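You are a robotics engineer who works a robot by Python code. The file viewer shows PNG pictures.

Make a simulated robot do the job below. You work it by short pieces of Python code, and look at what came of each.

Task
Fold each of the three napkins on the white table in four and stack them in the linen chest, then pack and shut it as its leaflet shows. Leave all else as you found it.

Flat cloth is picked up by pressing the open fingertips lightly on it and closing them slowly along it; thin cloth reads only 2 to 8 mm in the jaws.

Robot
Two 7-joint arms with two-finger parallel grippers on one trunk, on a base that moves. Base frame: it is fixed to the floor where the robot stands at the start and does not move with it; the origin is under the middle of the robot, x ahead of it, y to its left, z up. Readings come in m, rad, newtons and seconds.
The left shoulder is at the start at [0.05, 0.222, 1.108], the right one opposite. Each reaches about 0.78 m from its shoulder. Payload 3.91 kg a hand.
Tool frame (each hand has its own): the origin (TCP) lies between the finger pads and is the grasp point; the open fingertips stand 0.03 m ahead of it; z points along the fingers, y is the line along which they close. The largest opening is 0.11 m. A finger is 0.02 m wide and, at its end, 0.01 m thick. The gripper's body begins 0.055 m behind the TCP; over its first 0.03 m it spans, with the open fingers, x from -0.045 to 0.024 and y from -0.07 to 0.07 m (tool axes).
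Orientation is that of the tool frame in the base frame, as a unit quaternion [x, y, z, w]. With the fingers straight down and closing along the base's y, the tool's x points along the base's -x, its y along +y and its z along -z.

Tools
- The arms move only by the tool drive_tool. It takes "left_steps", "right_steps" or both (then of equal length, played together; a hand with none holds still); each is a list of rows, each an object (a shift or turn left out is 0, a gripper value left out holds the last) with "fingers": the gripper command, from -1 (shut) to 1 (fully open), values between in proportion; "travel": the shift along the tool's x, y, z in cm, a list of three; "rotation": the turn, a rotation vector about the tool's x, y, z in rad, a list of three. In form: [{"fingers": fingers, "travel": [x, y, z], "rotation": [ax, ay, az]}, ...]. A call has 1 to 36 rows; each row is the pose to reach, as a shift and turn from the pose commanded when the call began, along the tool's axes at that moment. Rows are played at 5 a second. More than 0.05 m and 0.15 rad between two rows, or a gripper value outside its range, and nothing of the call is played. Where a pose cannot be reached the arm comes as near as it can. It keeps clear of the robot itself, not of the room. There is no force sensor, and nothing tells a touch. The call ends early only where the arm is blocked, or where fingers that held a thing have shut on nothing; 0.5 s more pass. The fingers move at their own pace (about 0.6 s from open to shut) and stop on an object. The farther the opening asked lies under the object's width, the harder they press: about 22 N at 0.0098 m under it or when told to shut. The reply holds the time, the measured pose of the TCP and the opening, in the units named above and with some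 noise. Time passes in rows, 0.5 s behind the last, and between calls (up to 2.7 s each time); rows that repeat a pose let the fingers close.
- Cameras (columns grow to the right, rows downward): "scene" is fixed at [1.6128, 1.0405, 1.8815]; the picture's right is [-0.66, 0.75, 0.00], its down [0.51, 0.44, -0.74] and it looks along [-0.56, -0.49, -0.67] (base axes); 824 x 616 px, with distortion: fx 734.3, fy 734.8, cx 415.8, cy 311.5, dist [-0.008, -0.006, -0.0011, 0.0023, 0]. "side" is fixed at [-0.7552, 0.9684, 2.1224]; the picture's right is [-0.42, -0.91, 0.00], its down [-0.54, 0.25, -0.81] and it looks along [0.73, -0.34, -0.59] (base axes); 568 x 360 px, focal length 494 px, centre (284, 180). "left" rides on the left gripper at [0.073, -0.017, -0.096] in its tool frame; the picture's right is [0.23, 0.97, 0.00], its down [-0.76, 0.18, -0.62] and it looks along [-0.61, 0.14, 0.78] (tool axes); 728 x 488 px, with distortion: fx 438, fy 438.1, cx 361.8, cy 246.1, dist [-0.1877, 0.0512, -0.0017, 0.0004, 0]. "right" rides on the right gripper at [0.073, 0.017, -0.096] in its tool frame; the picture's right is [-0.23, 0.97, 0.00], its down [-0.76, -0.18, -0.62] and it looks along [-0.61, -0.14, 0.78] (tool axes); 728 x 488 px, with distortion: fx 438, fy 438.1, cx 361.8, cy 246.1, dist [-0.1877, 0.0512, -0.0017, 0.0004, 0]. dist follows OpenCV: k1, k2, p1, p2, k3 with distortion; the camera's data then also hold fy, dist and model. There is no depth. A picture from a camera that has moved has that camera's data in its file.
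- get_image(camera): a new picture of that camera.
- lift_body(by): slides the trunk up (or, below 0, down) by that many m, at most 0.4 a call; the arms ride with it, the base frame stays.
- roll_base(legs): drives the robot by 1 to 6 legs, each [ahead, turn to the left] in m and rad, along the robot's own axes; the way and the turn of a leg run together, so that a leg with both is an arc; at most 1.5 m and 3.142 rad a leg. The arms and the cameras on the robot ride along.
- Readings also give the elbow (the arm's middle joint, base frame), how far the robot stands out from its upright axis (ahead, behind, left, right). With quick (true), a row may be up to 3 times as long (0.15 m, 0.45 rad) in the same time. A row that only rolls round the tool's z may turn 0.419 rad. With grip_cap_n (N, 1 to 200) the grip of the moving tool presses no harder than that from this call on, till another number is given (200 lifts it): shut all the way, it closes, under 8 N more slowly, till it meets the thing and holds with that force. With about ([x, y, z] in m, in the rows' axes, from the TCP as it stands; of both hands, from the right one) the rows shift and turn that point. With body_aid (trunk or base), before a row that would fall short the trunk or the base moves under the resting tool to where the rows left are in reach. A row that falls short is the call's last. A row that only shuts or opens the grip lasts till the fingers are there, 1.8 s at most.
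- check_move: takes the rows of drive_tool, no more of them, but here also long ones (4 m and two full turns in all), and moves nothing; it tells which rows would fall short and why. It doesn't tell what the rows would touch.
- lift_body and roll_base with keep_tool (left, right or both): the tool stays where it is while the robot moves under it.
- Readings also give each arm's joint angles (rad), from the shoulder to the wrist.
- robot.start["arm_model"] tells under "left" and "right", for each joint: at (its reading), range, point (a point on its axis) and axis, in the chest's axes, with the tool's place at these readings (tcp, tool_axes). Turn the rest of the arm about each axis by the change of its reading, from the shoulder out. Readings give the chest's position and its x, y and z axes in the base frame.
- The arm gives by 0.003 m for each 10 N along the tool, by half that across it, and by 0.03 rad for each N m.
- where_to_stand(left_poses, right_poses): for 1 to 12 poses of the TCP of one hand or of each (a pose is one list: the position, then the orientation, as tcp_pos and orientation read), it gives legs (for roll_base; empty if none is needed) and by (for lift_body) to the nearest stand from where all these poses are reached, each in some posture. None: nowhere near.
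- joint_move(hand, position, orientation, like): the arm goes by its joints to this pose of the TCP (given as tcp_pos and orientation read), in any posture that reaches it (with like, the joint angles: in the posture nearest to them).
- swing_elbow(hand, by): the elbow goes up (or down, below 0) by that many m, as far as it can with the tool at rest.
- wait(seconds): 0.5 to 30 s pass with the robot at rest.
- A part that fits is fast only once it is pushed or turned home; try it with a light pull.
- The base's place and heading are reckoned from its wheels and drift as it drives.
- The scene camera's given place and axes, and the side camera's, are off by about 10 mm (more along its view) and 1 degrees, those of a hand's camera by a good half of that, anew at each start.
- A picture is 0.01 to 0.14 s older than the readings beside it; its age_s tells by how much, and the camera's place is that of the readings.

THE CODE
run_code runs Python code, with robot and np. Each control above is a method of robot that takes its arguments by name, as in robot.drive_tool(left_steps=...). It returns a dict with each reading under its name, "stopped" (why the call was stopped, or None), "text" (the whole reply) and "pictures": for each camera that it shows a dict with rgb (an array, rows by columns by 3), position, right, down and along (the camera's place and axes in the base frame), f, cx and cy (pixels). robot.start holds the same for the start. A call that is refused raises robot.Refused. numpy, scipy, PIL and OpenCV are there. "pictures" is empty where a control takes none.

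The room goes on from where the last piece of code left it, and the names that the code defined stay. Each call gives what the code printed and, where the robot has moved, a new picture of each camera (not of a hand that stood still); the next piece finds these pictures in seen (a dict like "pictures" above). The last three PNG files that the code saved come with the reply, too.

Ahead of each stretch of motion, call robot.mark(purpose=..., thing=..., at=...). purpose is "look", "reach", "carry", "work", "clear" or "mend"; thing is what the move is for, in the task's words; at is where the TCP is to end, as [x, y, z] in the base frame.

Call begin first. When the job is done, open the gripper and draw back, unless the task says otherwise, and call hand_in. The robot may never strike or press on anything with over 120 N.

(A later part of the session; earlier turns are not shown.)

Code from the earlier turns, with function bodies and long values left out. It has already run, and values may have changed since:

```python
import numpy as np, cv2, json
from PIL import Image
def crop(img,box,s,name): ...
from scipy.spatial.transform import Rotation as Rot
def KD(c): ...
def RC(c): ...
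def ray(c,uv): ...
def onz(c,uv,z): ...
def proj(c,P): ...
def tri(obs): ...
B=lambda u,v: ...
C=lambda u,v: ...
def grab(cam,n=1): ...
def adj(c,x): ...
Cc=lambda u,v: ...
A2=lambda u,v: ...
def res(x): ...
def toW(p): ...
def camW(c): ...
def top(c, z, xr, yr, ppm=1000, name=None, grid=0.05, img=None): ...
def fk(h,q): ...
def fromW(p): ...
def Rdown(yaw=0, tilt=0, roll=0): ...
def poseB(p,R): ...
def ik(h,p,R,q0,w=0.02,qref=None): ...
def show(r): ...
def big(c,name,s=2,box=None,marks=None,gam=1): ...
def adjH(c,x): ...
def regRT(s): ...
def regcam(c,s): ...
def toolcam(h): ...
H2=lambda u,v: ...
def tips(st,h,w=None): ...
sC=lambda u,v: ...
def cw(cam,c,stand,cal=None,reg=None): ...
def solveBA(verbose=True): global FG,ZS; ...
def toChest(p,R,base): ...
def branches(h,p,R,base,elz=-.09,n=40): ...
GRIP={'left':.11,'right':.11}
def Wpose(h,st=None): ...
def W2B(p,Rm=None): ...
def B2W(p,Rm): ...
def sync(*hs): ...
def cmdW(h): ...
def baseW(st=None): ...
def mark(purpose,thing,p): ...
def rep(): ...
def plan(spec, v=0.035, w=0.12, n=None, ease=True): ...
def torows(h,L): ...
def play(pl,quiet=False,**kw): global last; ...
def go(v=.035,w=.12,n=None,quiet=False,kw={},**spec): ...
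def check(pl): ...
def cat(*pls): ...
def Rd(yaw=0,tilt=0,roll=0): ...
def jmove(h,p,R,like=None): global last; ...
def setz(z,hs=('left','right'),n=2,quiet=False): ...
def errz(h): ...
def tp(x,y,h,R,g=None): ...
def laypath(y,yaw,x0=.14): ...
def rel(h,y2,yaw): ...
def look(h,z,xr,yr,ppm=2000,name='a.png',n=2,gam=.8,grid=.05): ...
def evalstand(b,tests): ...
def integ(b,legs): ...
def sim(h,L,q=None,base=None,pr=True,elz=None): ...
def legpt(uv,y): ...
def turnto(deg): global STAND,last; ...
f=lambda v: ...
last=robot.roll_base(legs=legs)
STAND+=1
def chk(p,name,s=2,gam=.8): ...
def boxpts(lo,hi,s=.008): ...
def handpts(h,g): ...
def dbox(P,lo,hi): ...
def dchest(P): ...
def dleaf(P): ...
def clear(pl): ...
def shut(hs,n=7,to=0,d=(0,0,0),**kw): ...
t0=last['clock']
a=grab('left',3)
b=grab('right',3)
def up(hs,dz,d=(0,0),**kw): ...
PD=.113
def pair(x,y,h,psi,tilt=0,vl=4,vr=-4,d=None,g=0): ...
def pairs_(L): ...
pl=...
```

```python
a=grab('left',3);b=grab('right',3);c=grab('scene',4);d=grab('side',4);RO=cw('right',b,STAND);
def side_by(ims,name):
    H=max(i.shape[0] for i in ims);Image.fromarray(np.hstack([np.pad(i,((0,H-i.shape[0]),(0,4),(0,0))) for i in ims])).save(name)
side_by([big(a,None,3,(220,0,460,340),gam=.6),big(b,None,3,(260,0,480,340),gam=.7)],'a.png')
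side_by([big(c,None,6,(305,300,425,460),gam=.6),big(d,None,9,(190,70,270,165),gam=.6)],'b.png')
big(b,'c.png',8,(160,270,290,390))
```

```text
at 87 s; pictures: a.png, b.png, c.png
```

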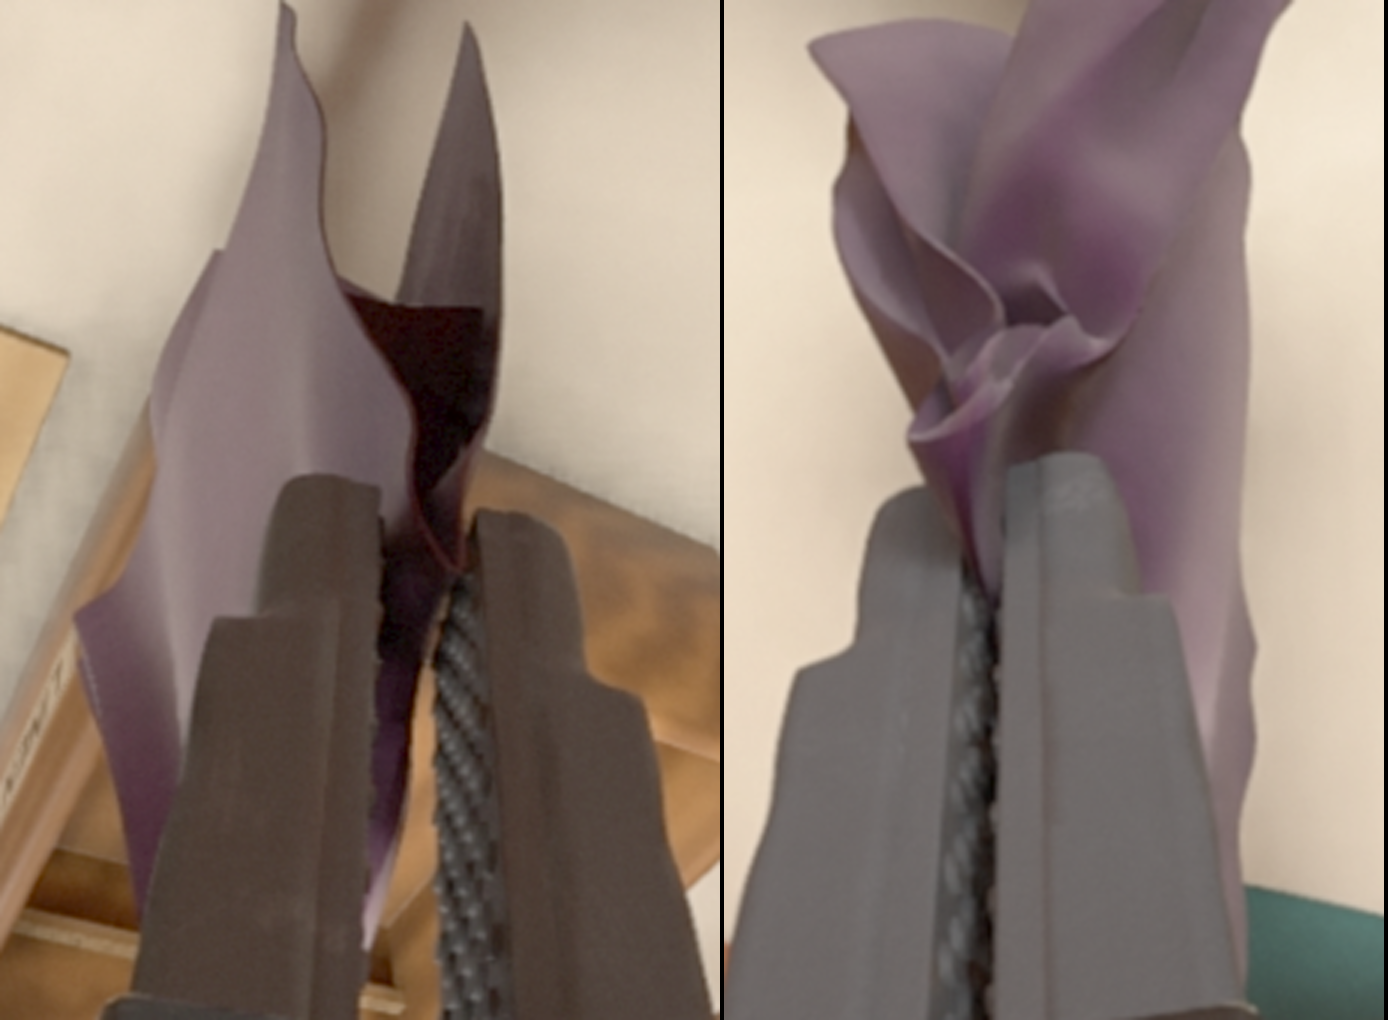

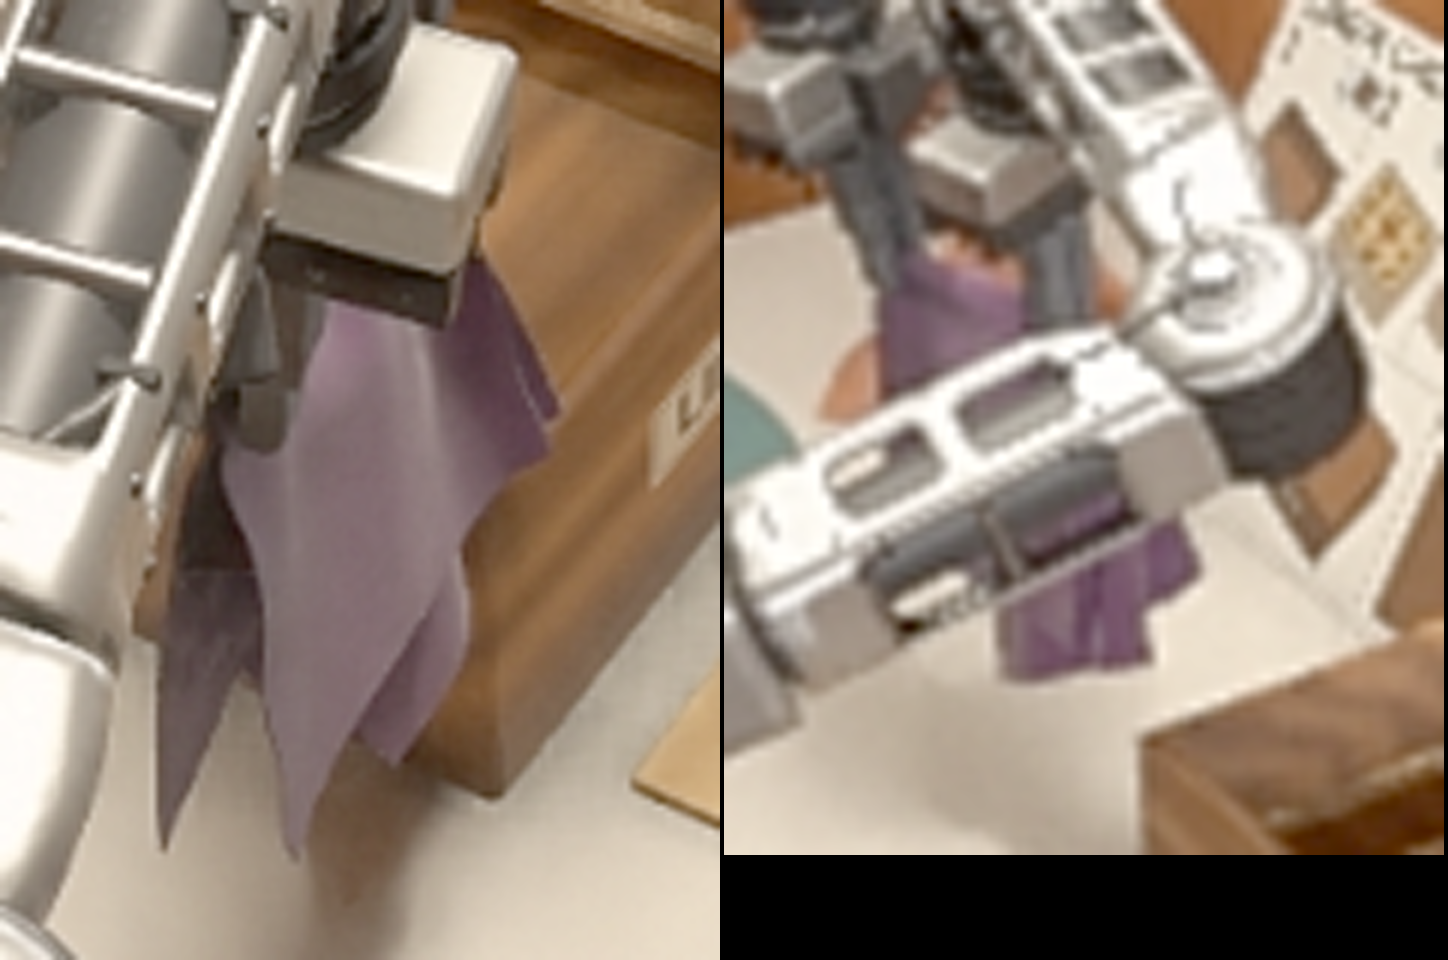

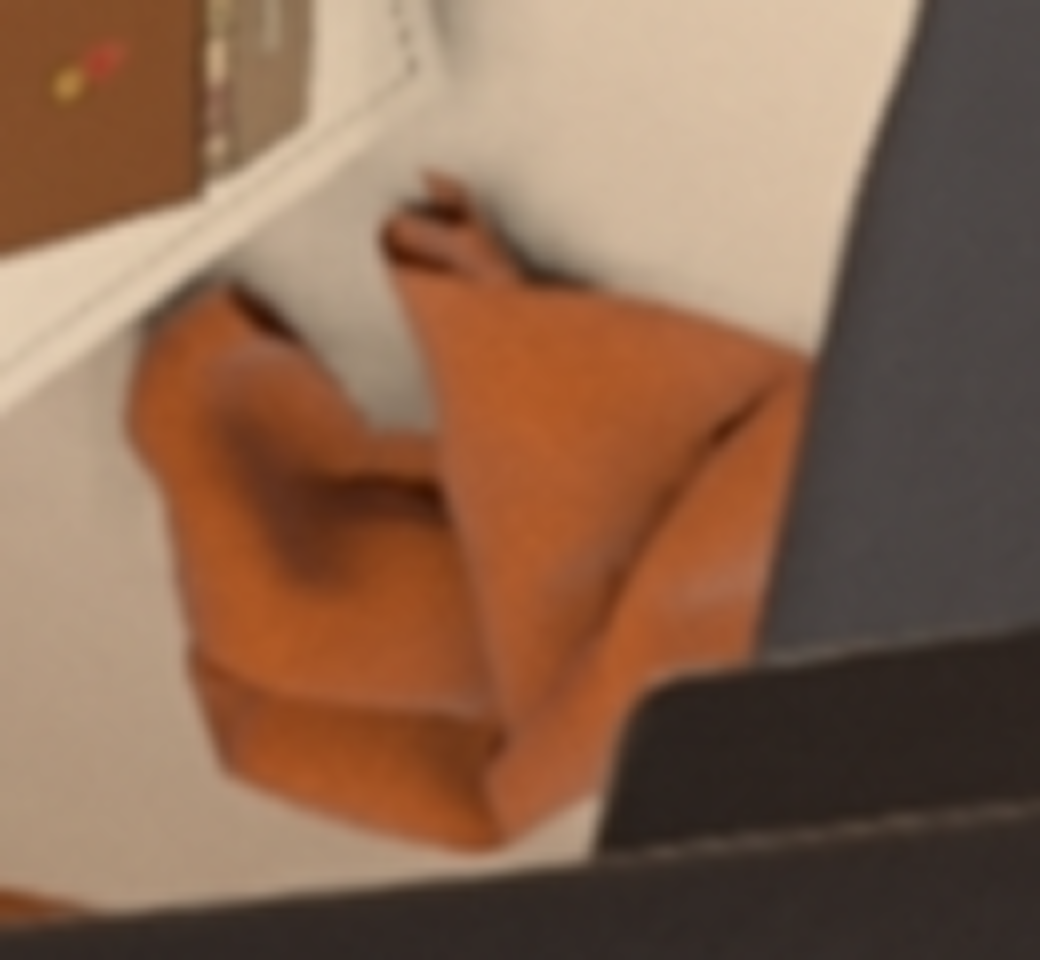

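```python
Z=lambda box,s:(lambda u,v:(box[0]+(u+.5)/s-.5,box[1]+(v+.5)/s-.5))
aW=cw('left',a,STAND);bW=cw('right',b,STAND);cW=cw('scene',c,None);dW=cw('side',d,None)
za=Z((220,0),3);zc=Z((305,300),6);zb=Z((260-724/3,0),3);zd=Z((190-724/9,70),9)
for nm,p,q in[('out far',(466,20),(163,851)),('out near',(283,3),(295,860)),('in near',(216,251),(398,765)),('in far',(480,308),(175,572)),('fold near',(76,617),(550,450))]:
    P,e=tri([(aW,za(*p)),(cW,zc(*q))]);print(nm,P,e,'side',(proj(dW,P)-[190,70]+.5)*9+[724,0],'right',(proj(bW,P)-[260,0]+.5)*3+[724,0])
print(tips(last,'left'),[Wpose(h)[0]+.03*Wpose(h)[1][:,2] for h in('left','right')])
print(tri([(bW,zb(812,45)),(dW,zd(1197,572))]))
for uv in[(1005,678),(1150,662),(1197,572)]:
    dd=ray(dW,zd(*uv))[0];print(uv,[(dW['position']+dd*(y-dW['position'][1])/dd[1]).round(3) for y in(.68,.72,.76,.8)])
```

```text
out far [0.2818 0.8561 0.9702] [0.0, 0.0] side [944.3439 526.582 ] right [1123.6513  650.9559]
out near [0.248  0.844  0.9748] [0.0002, 0.0002] side [895.726  548.5465] right [1261.8411  639.3492]
in near [0.2672 0.7694 0.9234] [0.0003, 0.0003] side [1010.081   689.2952] right [1227.5275  264.9891]
in far [0.2781 0.8415 1.0673] [0.0009, 0.0009] side [935.4929 370.0082] right [1114.7098  896.7019]
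fold near [0.2635 0.6912 0.9821] [0.0005, 0.0005] side [1074.3777  660.3181] right [1303.455   -22.0624]
(array([1.1426, 0.5216, 1.1244]), array([1.1511, 0.5054, 1.1269])) [array([0.2642, 0.8344, 1.1257]), array([0.2954, 0.7256, 1.1252])]
(array([0.3471, 0.7085, 0.9943]), [0.0032, 0.0032])
(1005, 678) [array([0.221, 0.68 , 0.993]), array([0.241, 0.72 , 0.965]), array([0.26 , 0.76 , 0.937]), array([0.28 , 0.8  , 0.909])]
(1150, 662) [array([0.299, 0.68 , 0.974]), array([0.32 , 0.72 , 0.945]), array([0.342, 0.76 , 0.917]), array([0.364, 0.8  , 0.888])]
(1197, 572) [array([0.327, 0.68 , 1.014]), array([0.35 , 0.72 , 0.987]), array([0.373, 0.76 , 0.959]), array([0.395, 0.8  , 0.932])]
at 87 s; pictures: none, as the robot has not moved
```

```python
mark('mend','purple napkin',(.22,.90,1.235))
pr,Rr=cmdW('right');pL,RL=cmdW('left')
pl=plan(dict(right=[(pr+[0,-.004,.004],Rr,.03),(pr+[0,-.04,.04],Rr,.045),((.26,.62,1.14),Rd(-255,0,12),.045),((.24,.60,1.05),Rd(-265,0,20),.045)],
  left=[(pL+[0,.002,0],RL,0),(pL+[0,.015,.015],RL,0),tp(.24,.88,.38,Rd(-80,5,-2)),tp(.23,.90,.405,Rd(-85,5,0))]),v=[.003,.02,.03,.03]);check(pl);clear(pl);play(pl)
```

```text
12 every row is in reach
{'hh': (0.0357, 0), 'ch': (0.0884, 11), 'leaf': (0.3427, 11), 'zmin': (1.0174, 11)}
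left p [0.2273 0.9003 1.2356] err mm [-0.1  0.3  0.7] rot [ 0.003 -0.001  0.003] open 0.0022 q [ 2.2   0.6  -1.5   1.74  2.09 -1.83 -0.38] el [0.08 1.14 1.33]
right p [0.2402 0.5997 1.0501] err mm [ 0.2 -0.3  0.1] rot [0.003 0.001 0.003] open 0.0448 q [ 1.71  1.17 -1.53  2.23 -1.3   1.34  2.68] el [0.12 0.27 1.2 ]
base [-0.1275  0.7327  1.1778  0.1332] stopped None {"left joints allow a turn about the tool's z of": [2.618, -4.014], "right joints allow a turn about the tool's z of": [0.349, -5.585]}
at 90 s; pictures: scene, right, left, side
```

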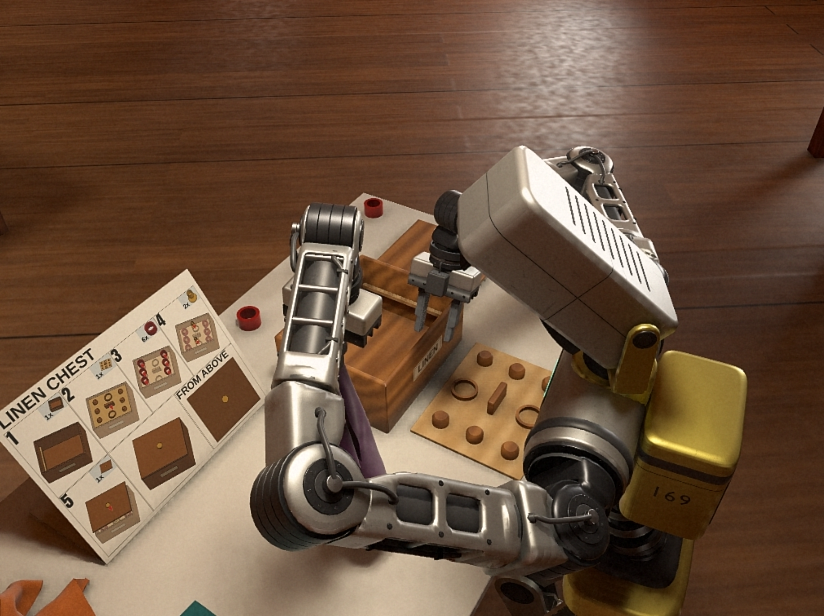

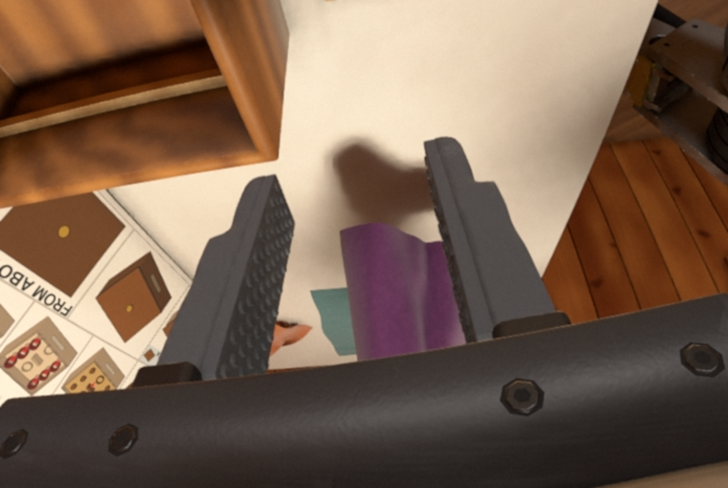

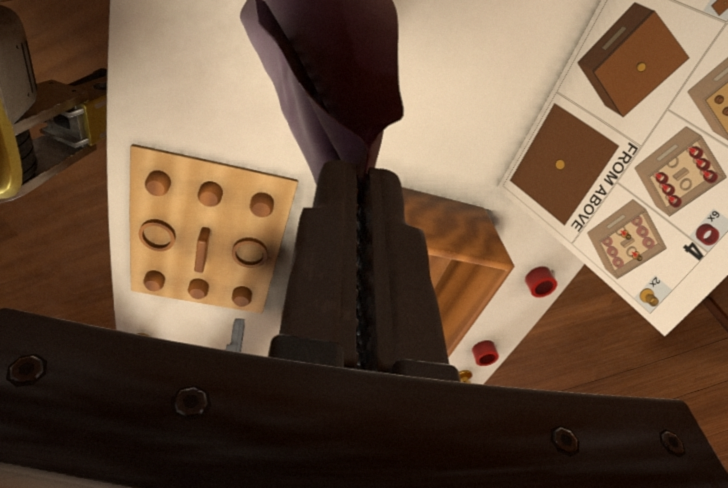

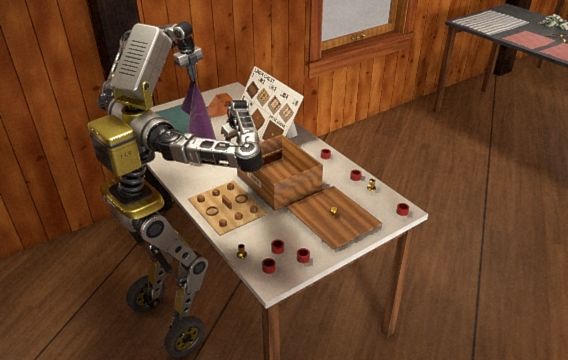

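```python
a=grab('left',3);b=grab('right',3);c=grab('scene',4);d=grab('side',4)
side_by([big(a,None,4,(225,0,420,200),gam=.45),big(b,None,4,(310,120,480,370),gam=.7)],'a.png')
side_by([big(c,None,5,(300,350,440,590),gam=.6),big(d,None,9,(165,50,245,175),gam=.6)],'b.png')
```

```text
at 93 s; pictures: a.png, b.png
```

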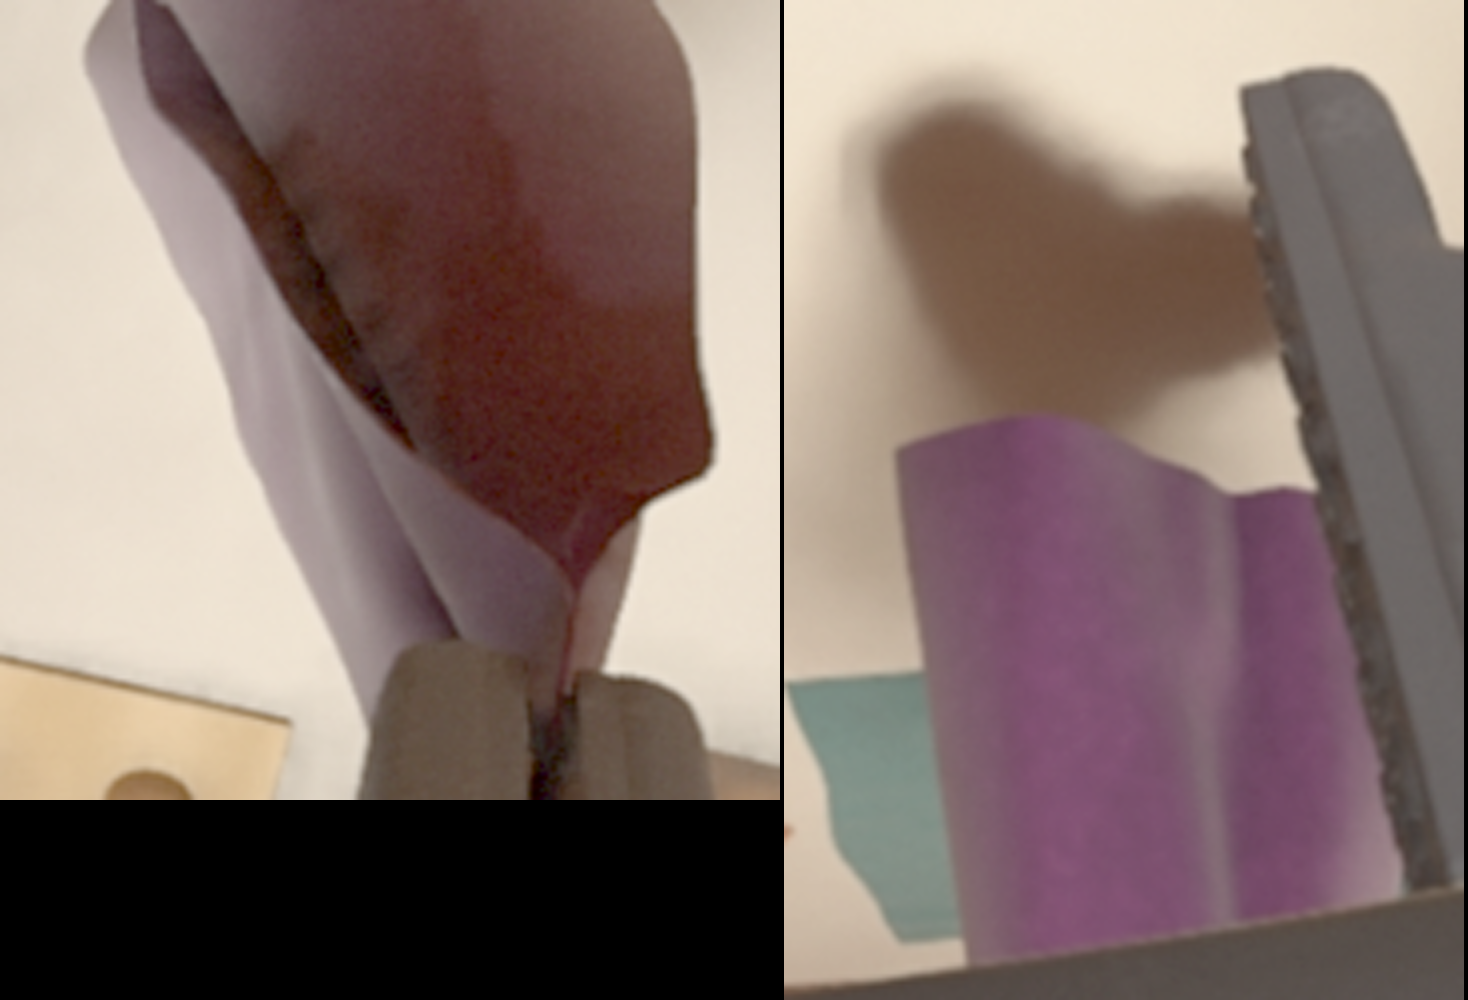

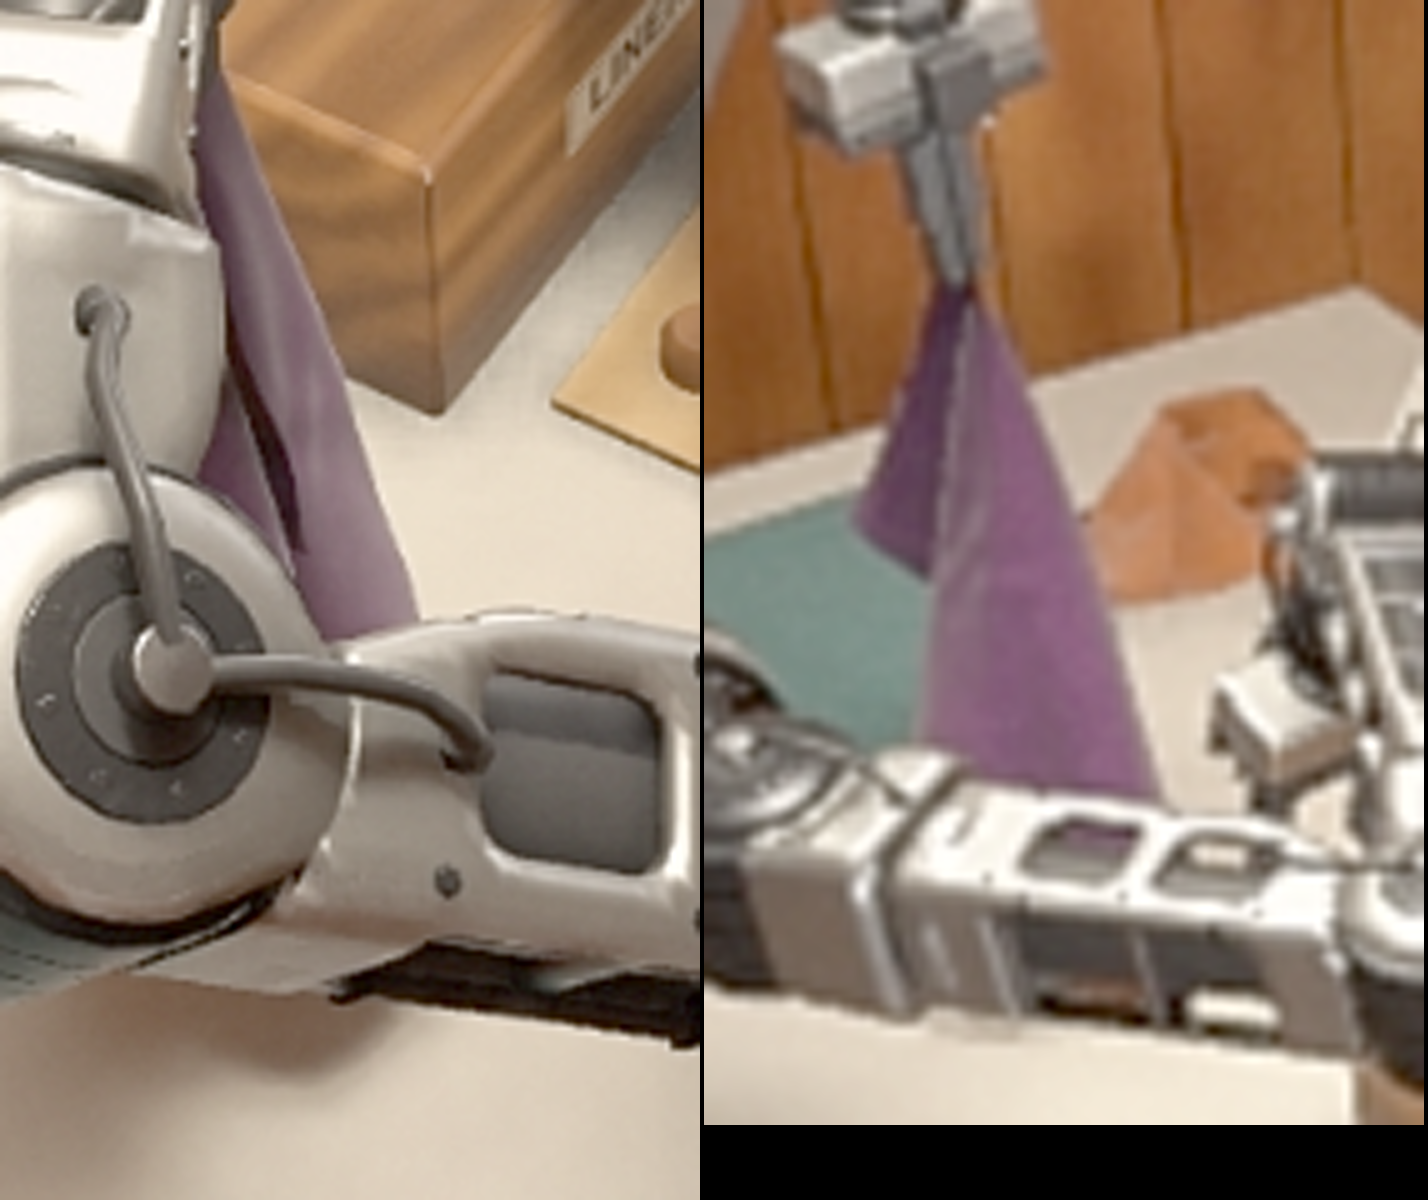

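```python
pl=plan(dict(left=[tp(.17,.90,.40,Rd(-40,3)),tp(.13,.90,.375,Rd(0,0)),tp(.20,.90,.315,Rd(0,3)),tp(.33,.90,.195,Rd(0,8)),tp(.47,.90,.04,Rd(0,15))]),v=.025,w=.11);check(pl);clear(pl)
mark('mend','purple napkin',pl['left'][-1][0]);play(pl)
look('scene',.803,(0,.55),(.65,1.15),name='a.png');look('right',.803,(0,.55),(.65,1.15),name='b.png');
```

```text
34 every row is in reach
{'hh': (0.201, 22), 'ch': (0.147, 32), 'leaf': (0.0777, 33), 'zmin': (0.8374, 33)}
left p [0.4624 0.8998 0.8693] err mm [ 0.2 -0.2  0.3] rot [-0.001  0.002 -0.002] open 0.0026 q [ 1.55  0.17 -2.05  0.95  1.67 -0.96  0.67] el [0.18 1.03 1.16]
right p [0.2401 0.5998 1.0504] err mm [ 0.1 -0.2  0.4] rot [ 0.003 -0.001  0.003] open 0.0448 q [ 1.71  1.17 -1.53  2.23 -1.29  1.34  2.68] el [0.12 0.27 1.2 ]
base [-0.1276  0.7327  1.1768  0.1332] stopped None {"left joints allow a turn about the tool's z of": [3.665, -2.269]}
at 101 s; pictures: scene, left, side, a.png, b.png
```

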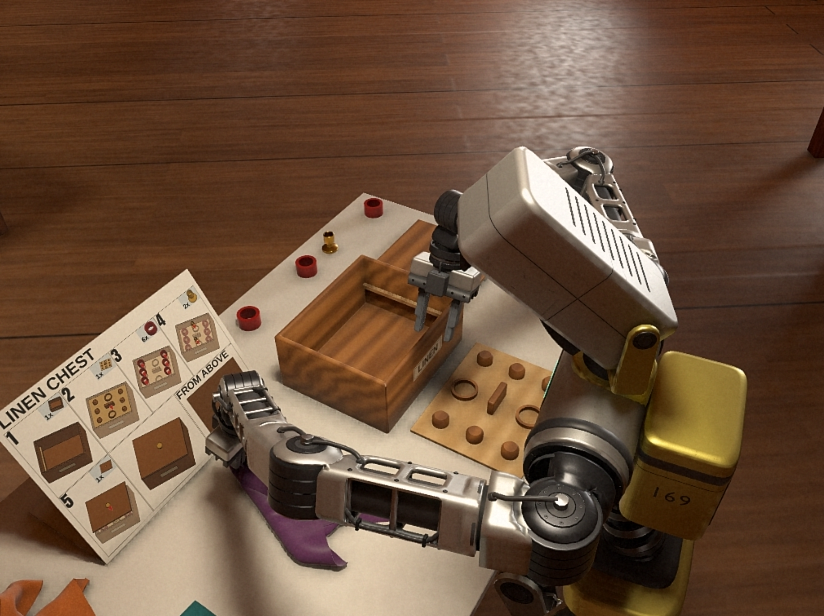

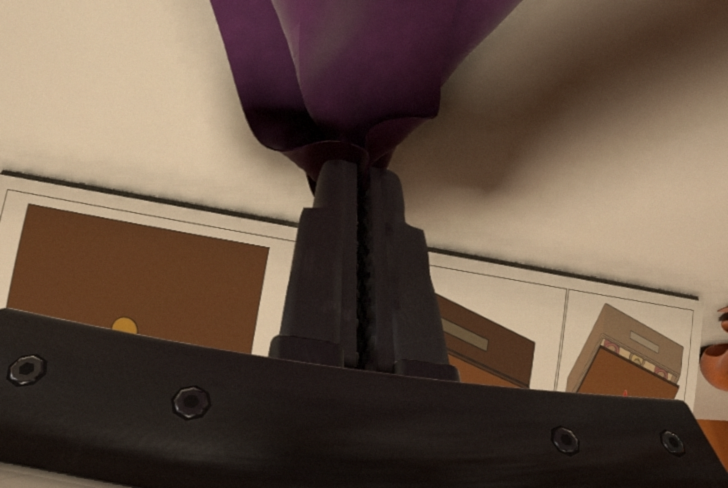

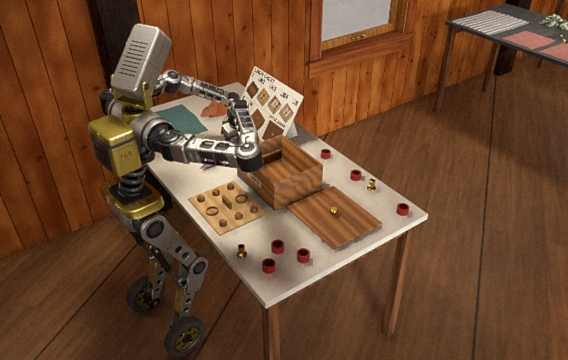

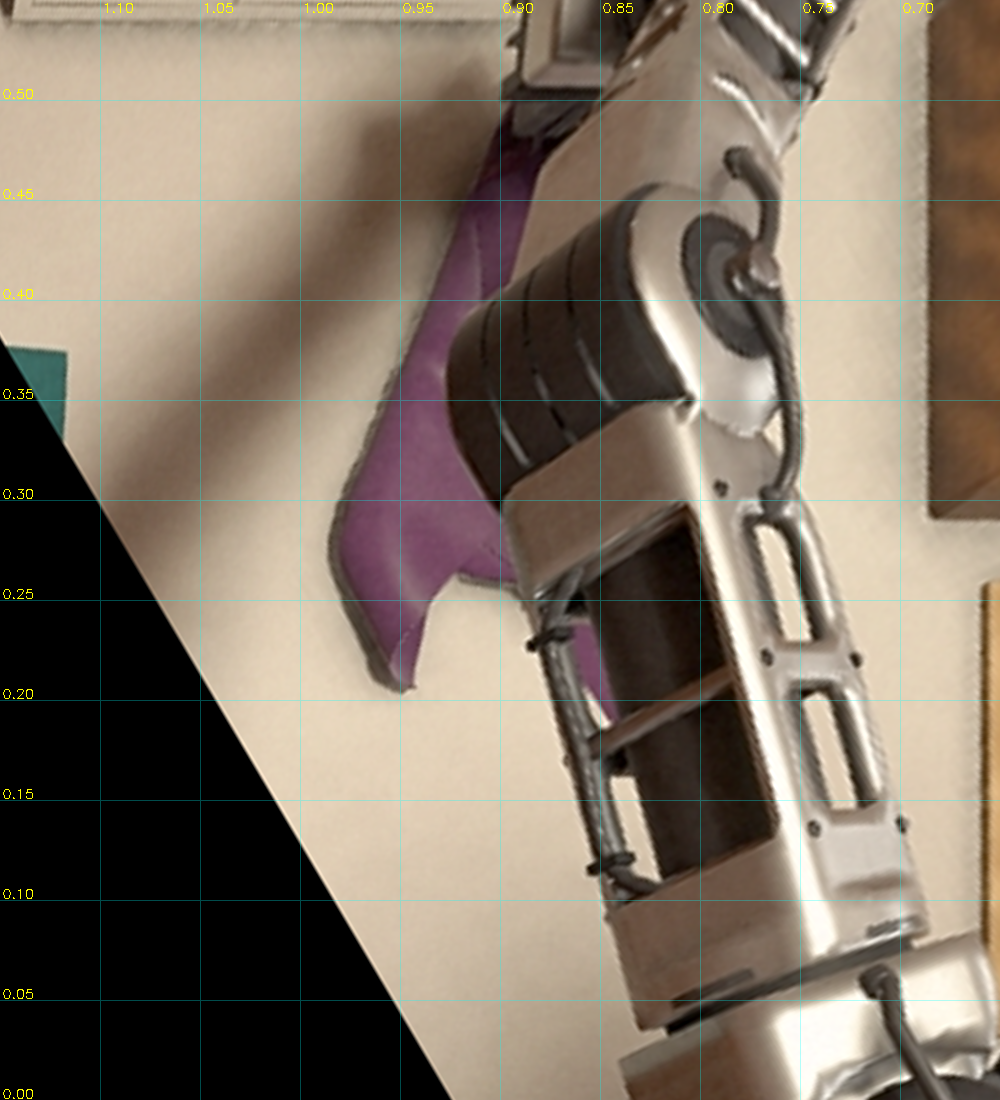

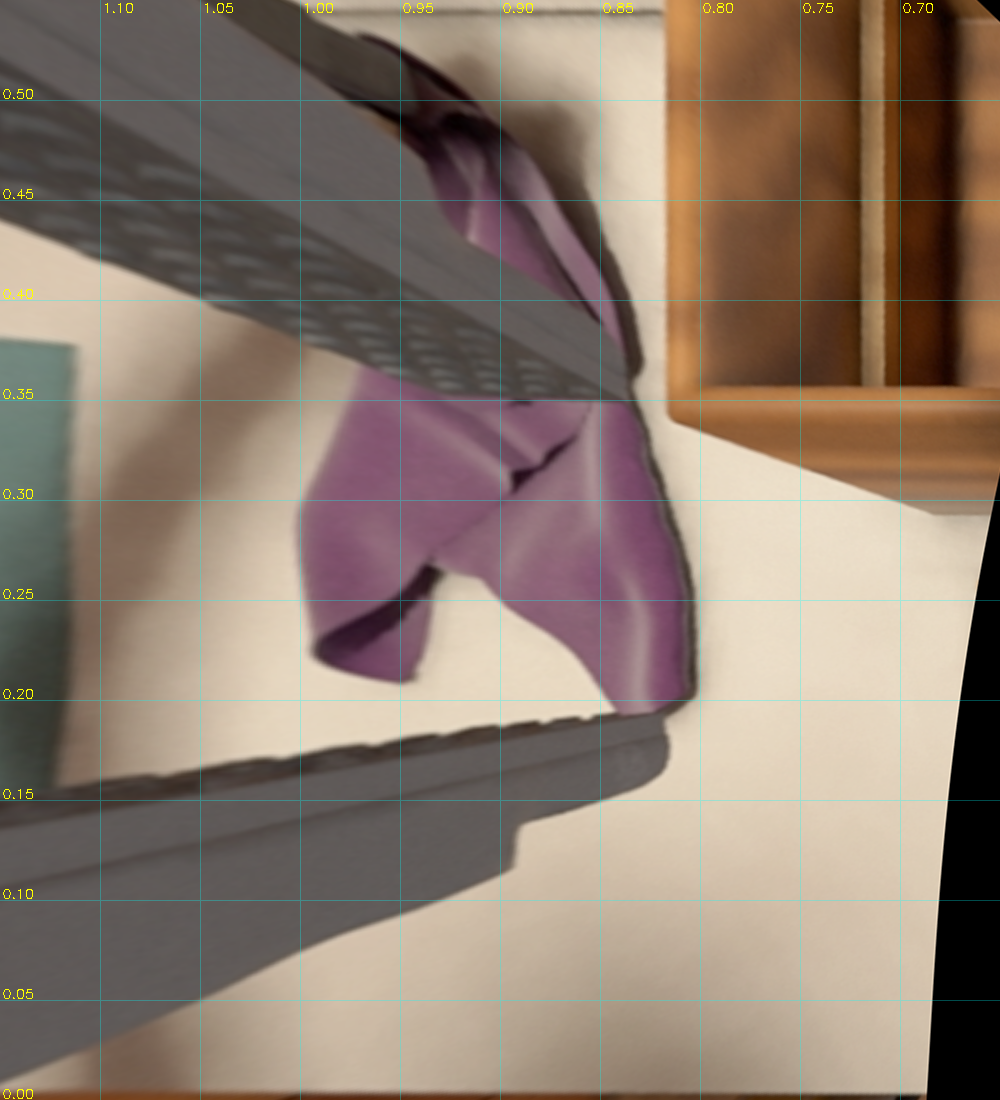

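```python
p,R=cmdW('left')
pl=plan(dict(left=[(p+[.004,0,-.004],R,.025),(p+[-.005,0,.04],R,.05),((.36,.98,.97),Rd(-45,5),.09),((.25,1.03,.98),Rd(-90),.11)],
 right=[(None,None,.05),((.24,.62,1.045),Rd(-266,0,17),.07),((.235,.70,1.01),Rd(-268,0,8),.1),((.23,.755,.98),Rd(-270),.11)]),v=[.003,.025,.035,.035]);check(pl);clear(pl)
mark('mend','purple napkin',(.25,1.03,.98));play(pl)
aW=look('left',.81,(.1,.55),(.72,1.08),2500,name='a.png');bW=look('right',.81,(.1,.55),(.72,1.08),2500,name='b.png');
```

```text
18 every row is in reach
{'hh': (0.1613, 11), 'ch': (0.0469, 11), 'leaf': (0.0723, 1), 'zmin': (0.8334, 1)}
left p [0.2499 1.0297 0.9805] err mm [-0.1 -0.3  0.5] rot [ 0.     0.002 -0.001] open 0.1084 q [ 1.93  0.96 -2.05  1.94  1.7  -1.34 -0.79] el [0.04 1.21 1.24]
right p [0.2305 0.7553 0.9799] err mm [ 0.5  0.3 -0.1] rot [0.    0.002 0.005] open 0.1092 q [ 2.27  0.08 -2.33  1.93 -0.94  0.81  3.01] el [0.19 0.54 1.36]
base [-0.1275  0.7327  1.1775  0.1332] stopped None {"left joints allow a turn about the tool's z of": [2.094, -3.84], "right joints allow a turn about the tool's z of": [0.349, -6.109]}
at 105 s; pictures: scene, right, left, side, a.png, b.png
```

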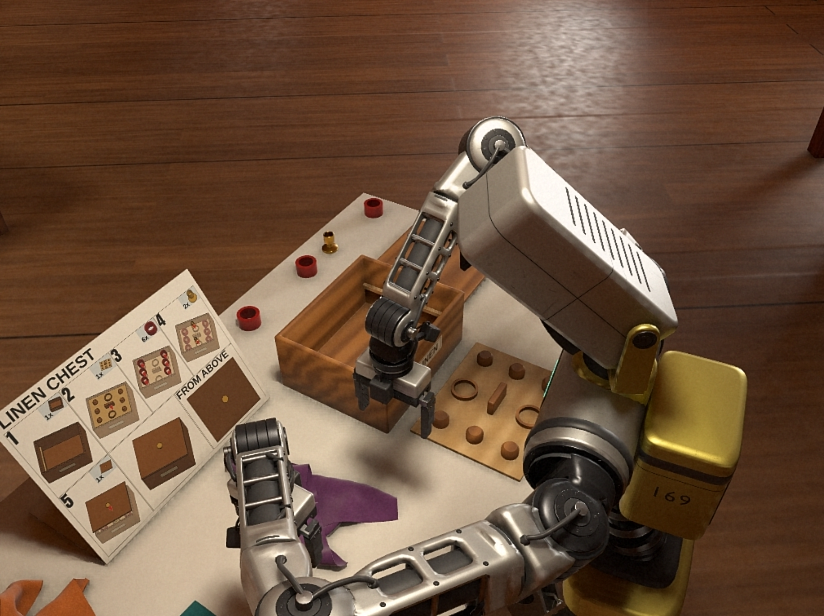

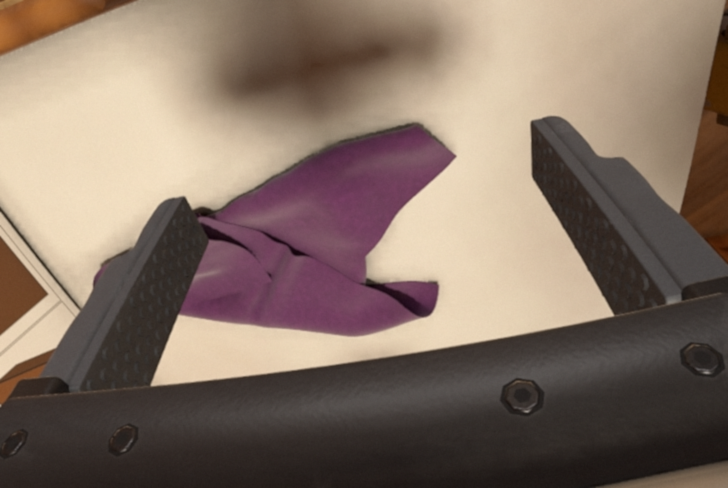

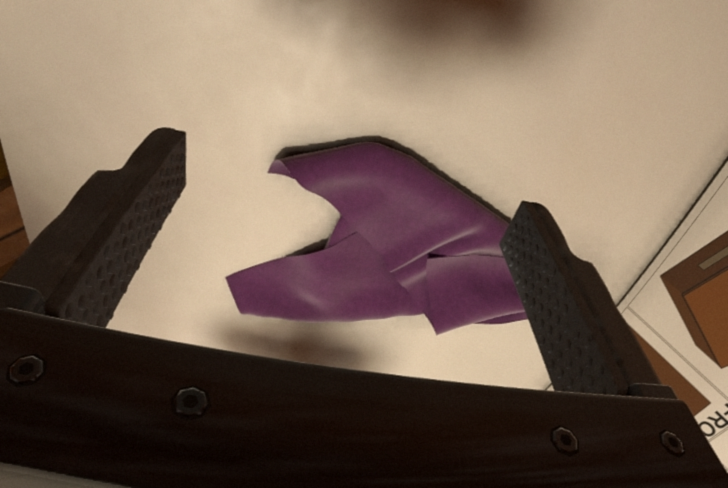

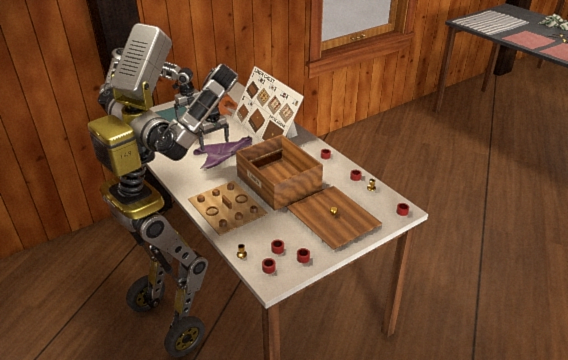

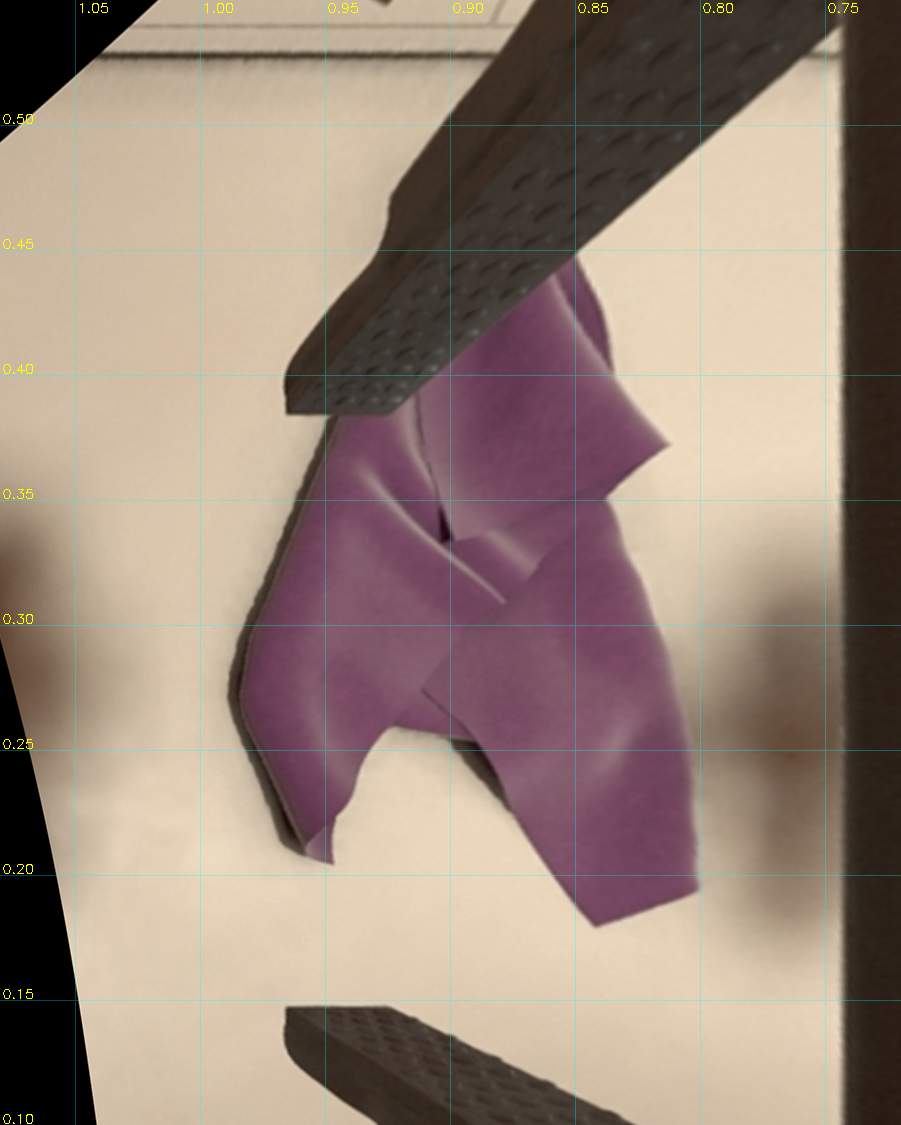

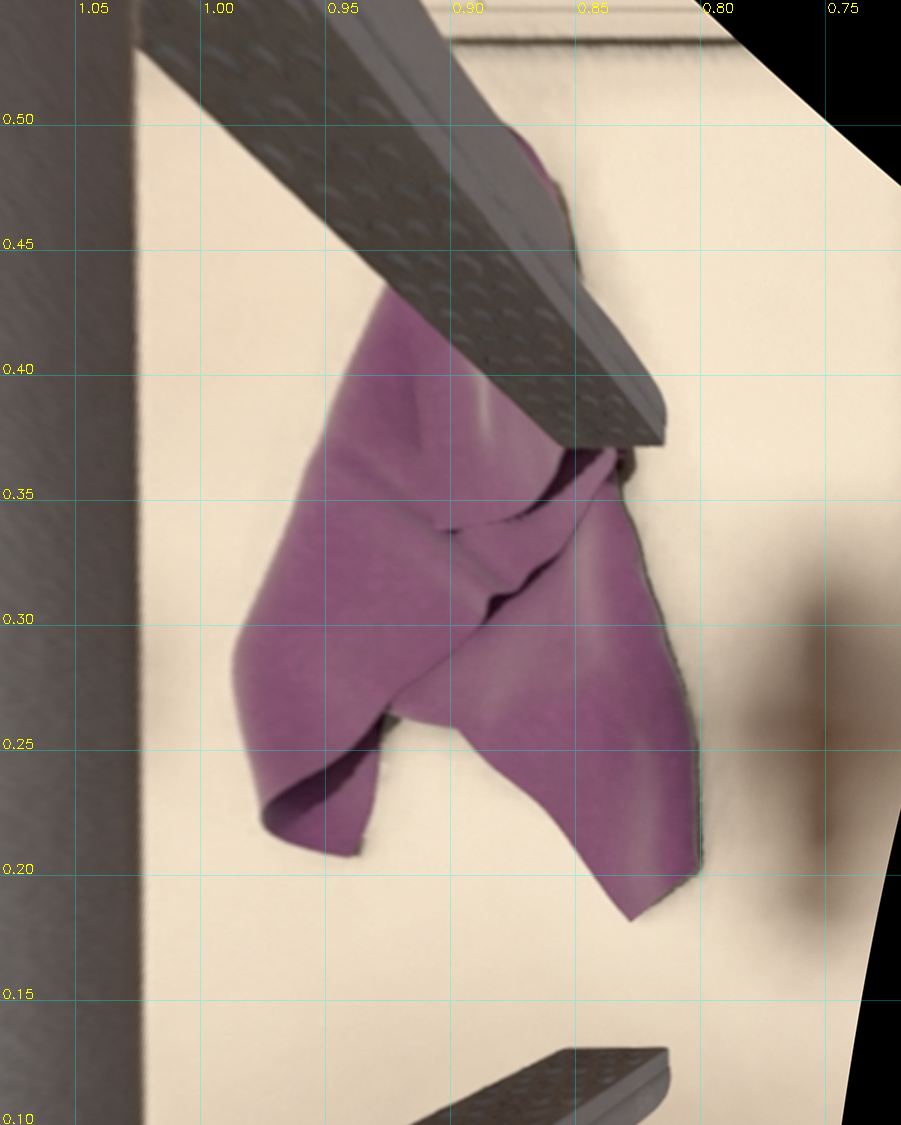

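```python
a=grab('left',6);b=grab('right',6);c=grab('scene',6);d=grab('side',6)
aW=cw('left',a,STAND);bW=cw('right',b,STAND);cW=cw('scene',c,None);dW=cw('side',d,None)
def enh(im,lo=15,hi=190):
    return (255*np.clip((im.astype(float)-lo)/(hi-lo),0,1)**.7).astype(np.uint8)
big(enh(a['rgb'],10,150),'a.png',4.5,(210,120,540,345));big(enh(b['rgb'],10,180),'b.png',4,(85,110,465,345))
side_by([big(enh(c['rgb']),None,7,(285,450,405,580)),big(enh(d['rgb']),None,10,(190,120,260,180))],'c.png')
```

```text
at 105 s; pictures: a.png, b.png, c.png
```

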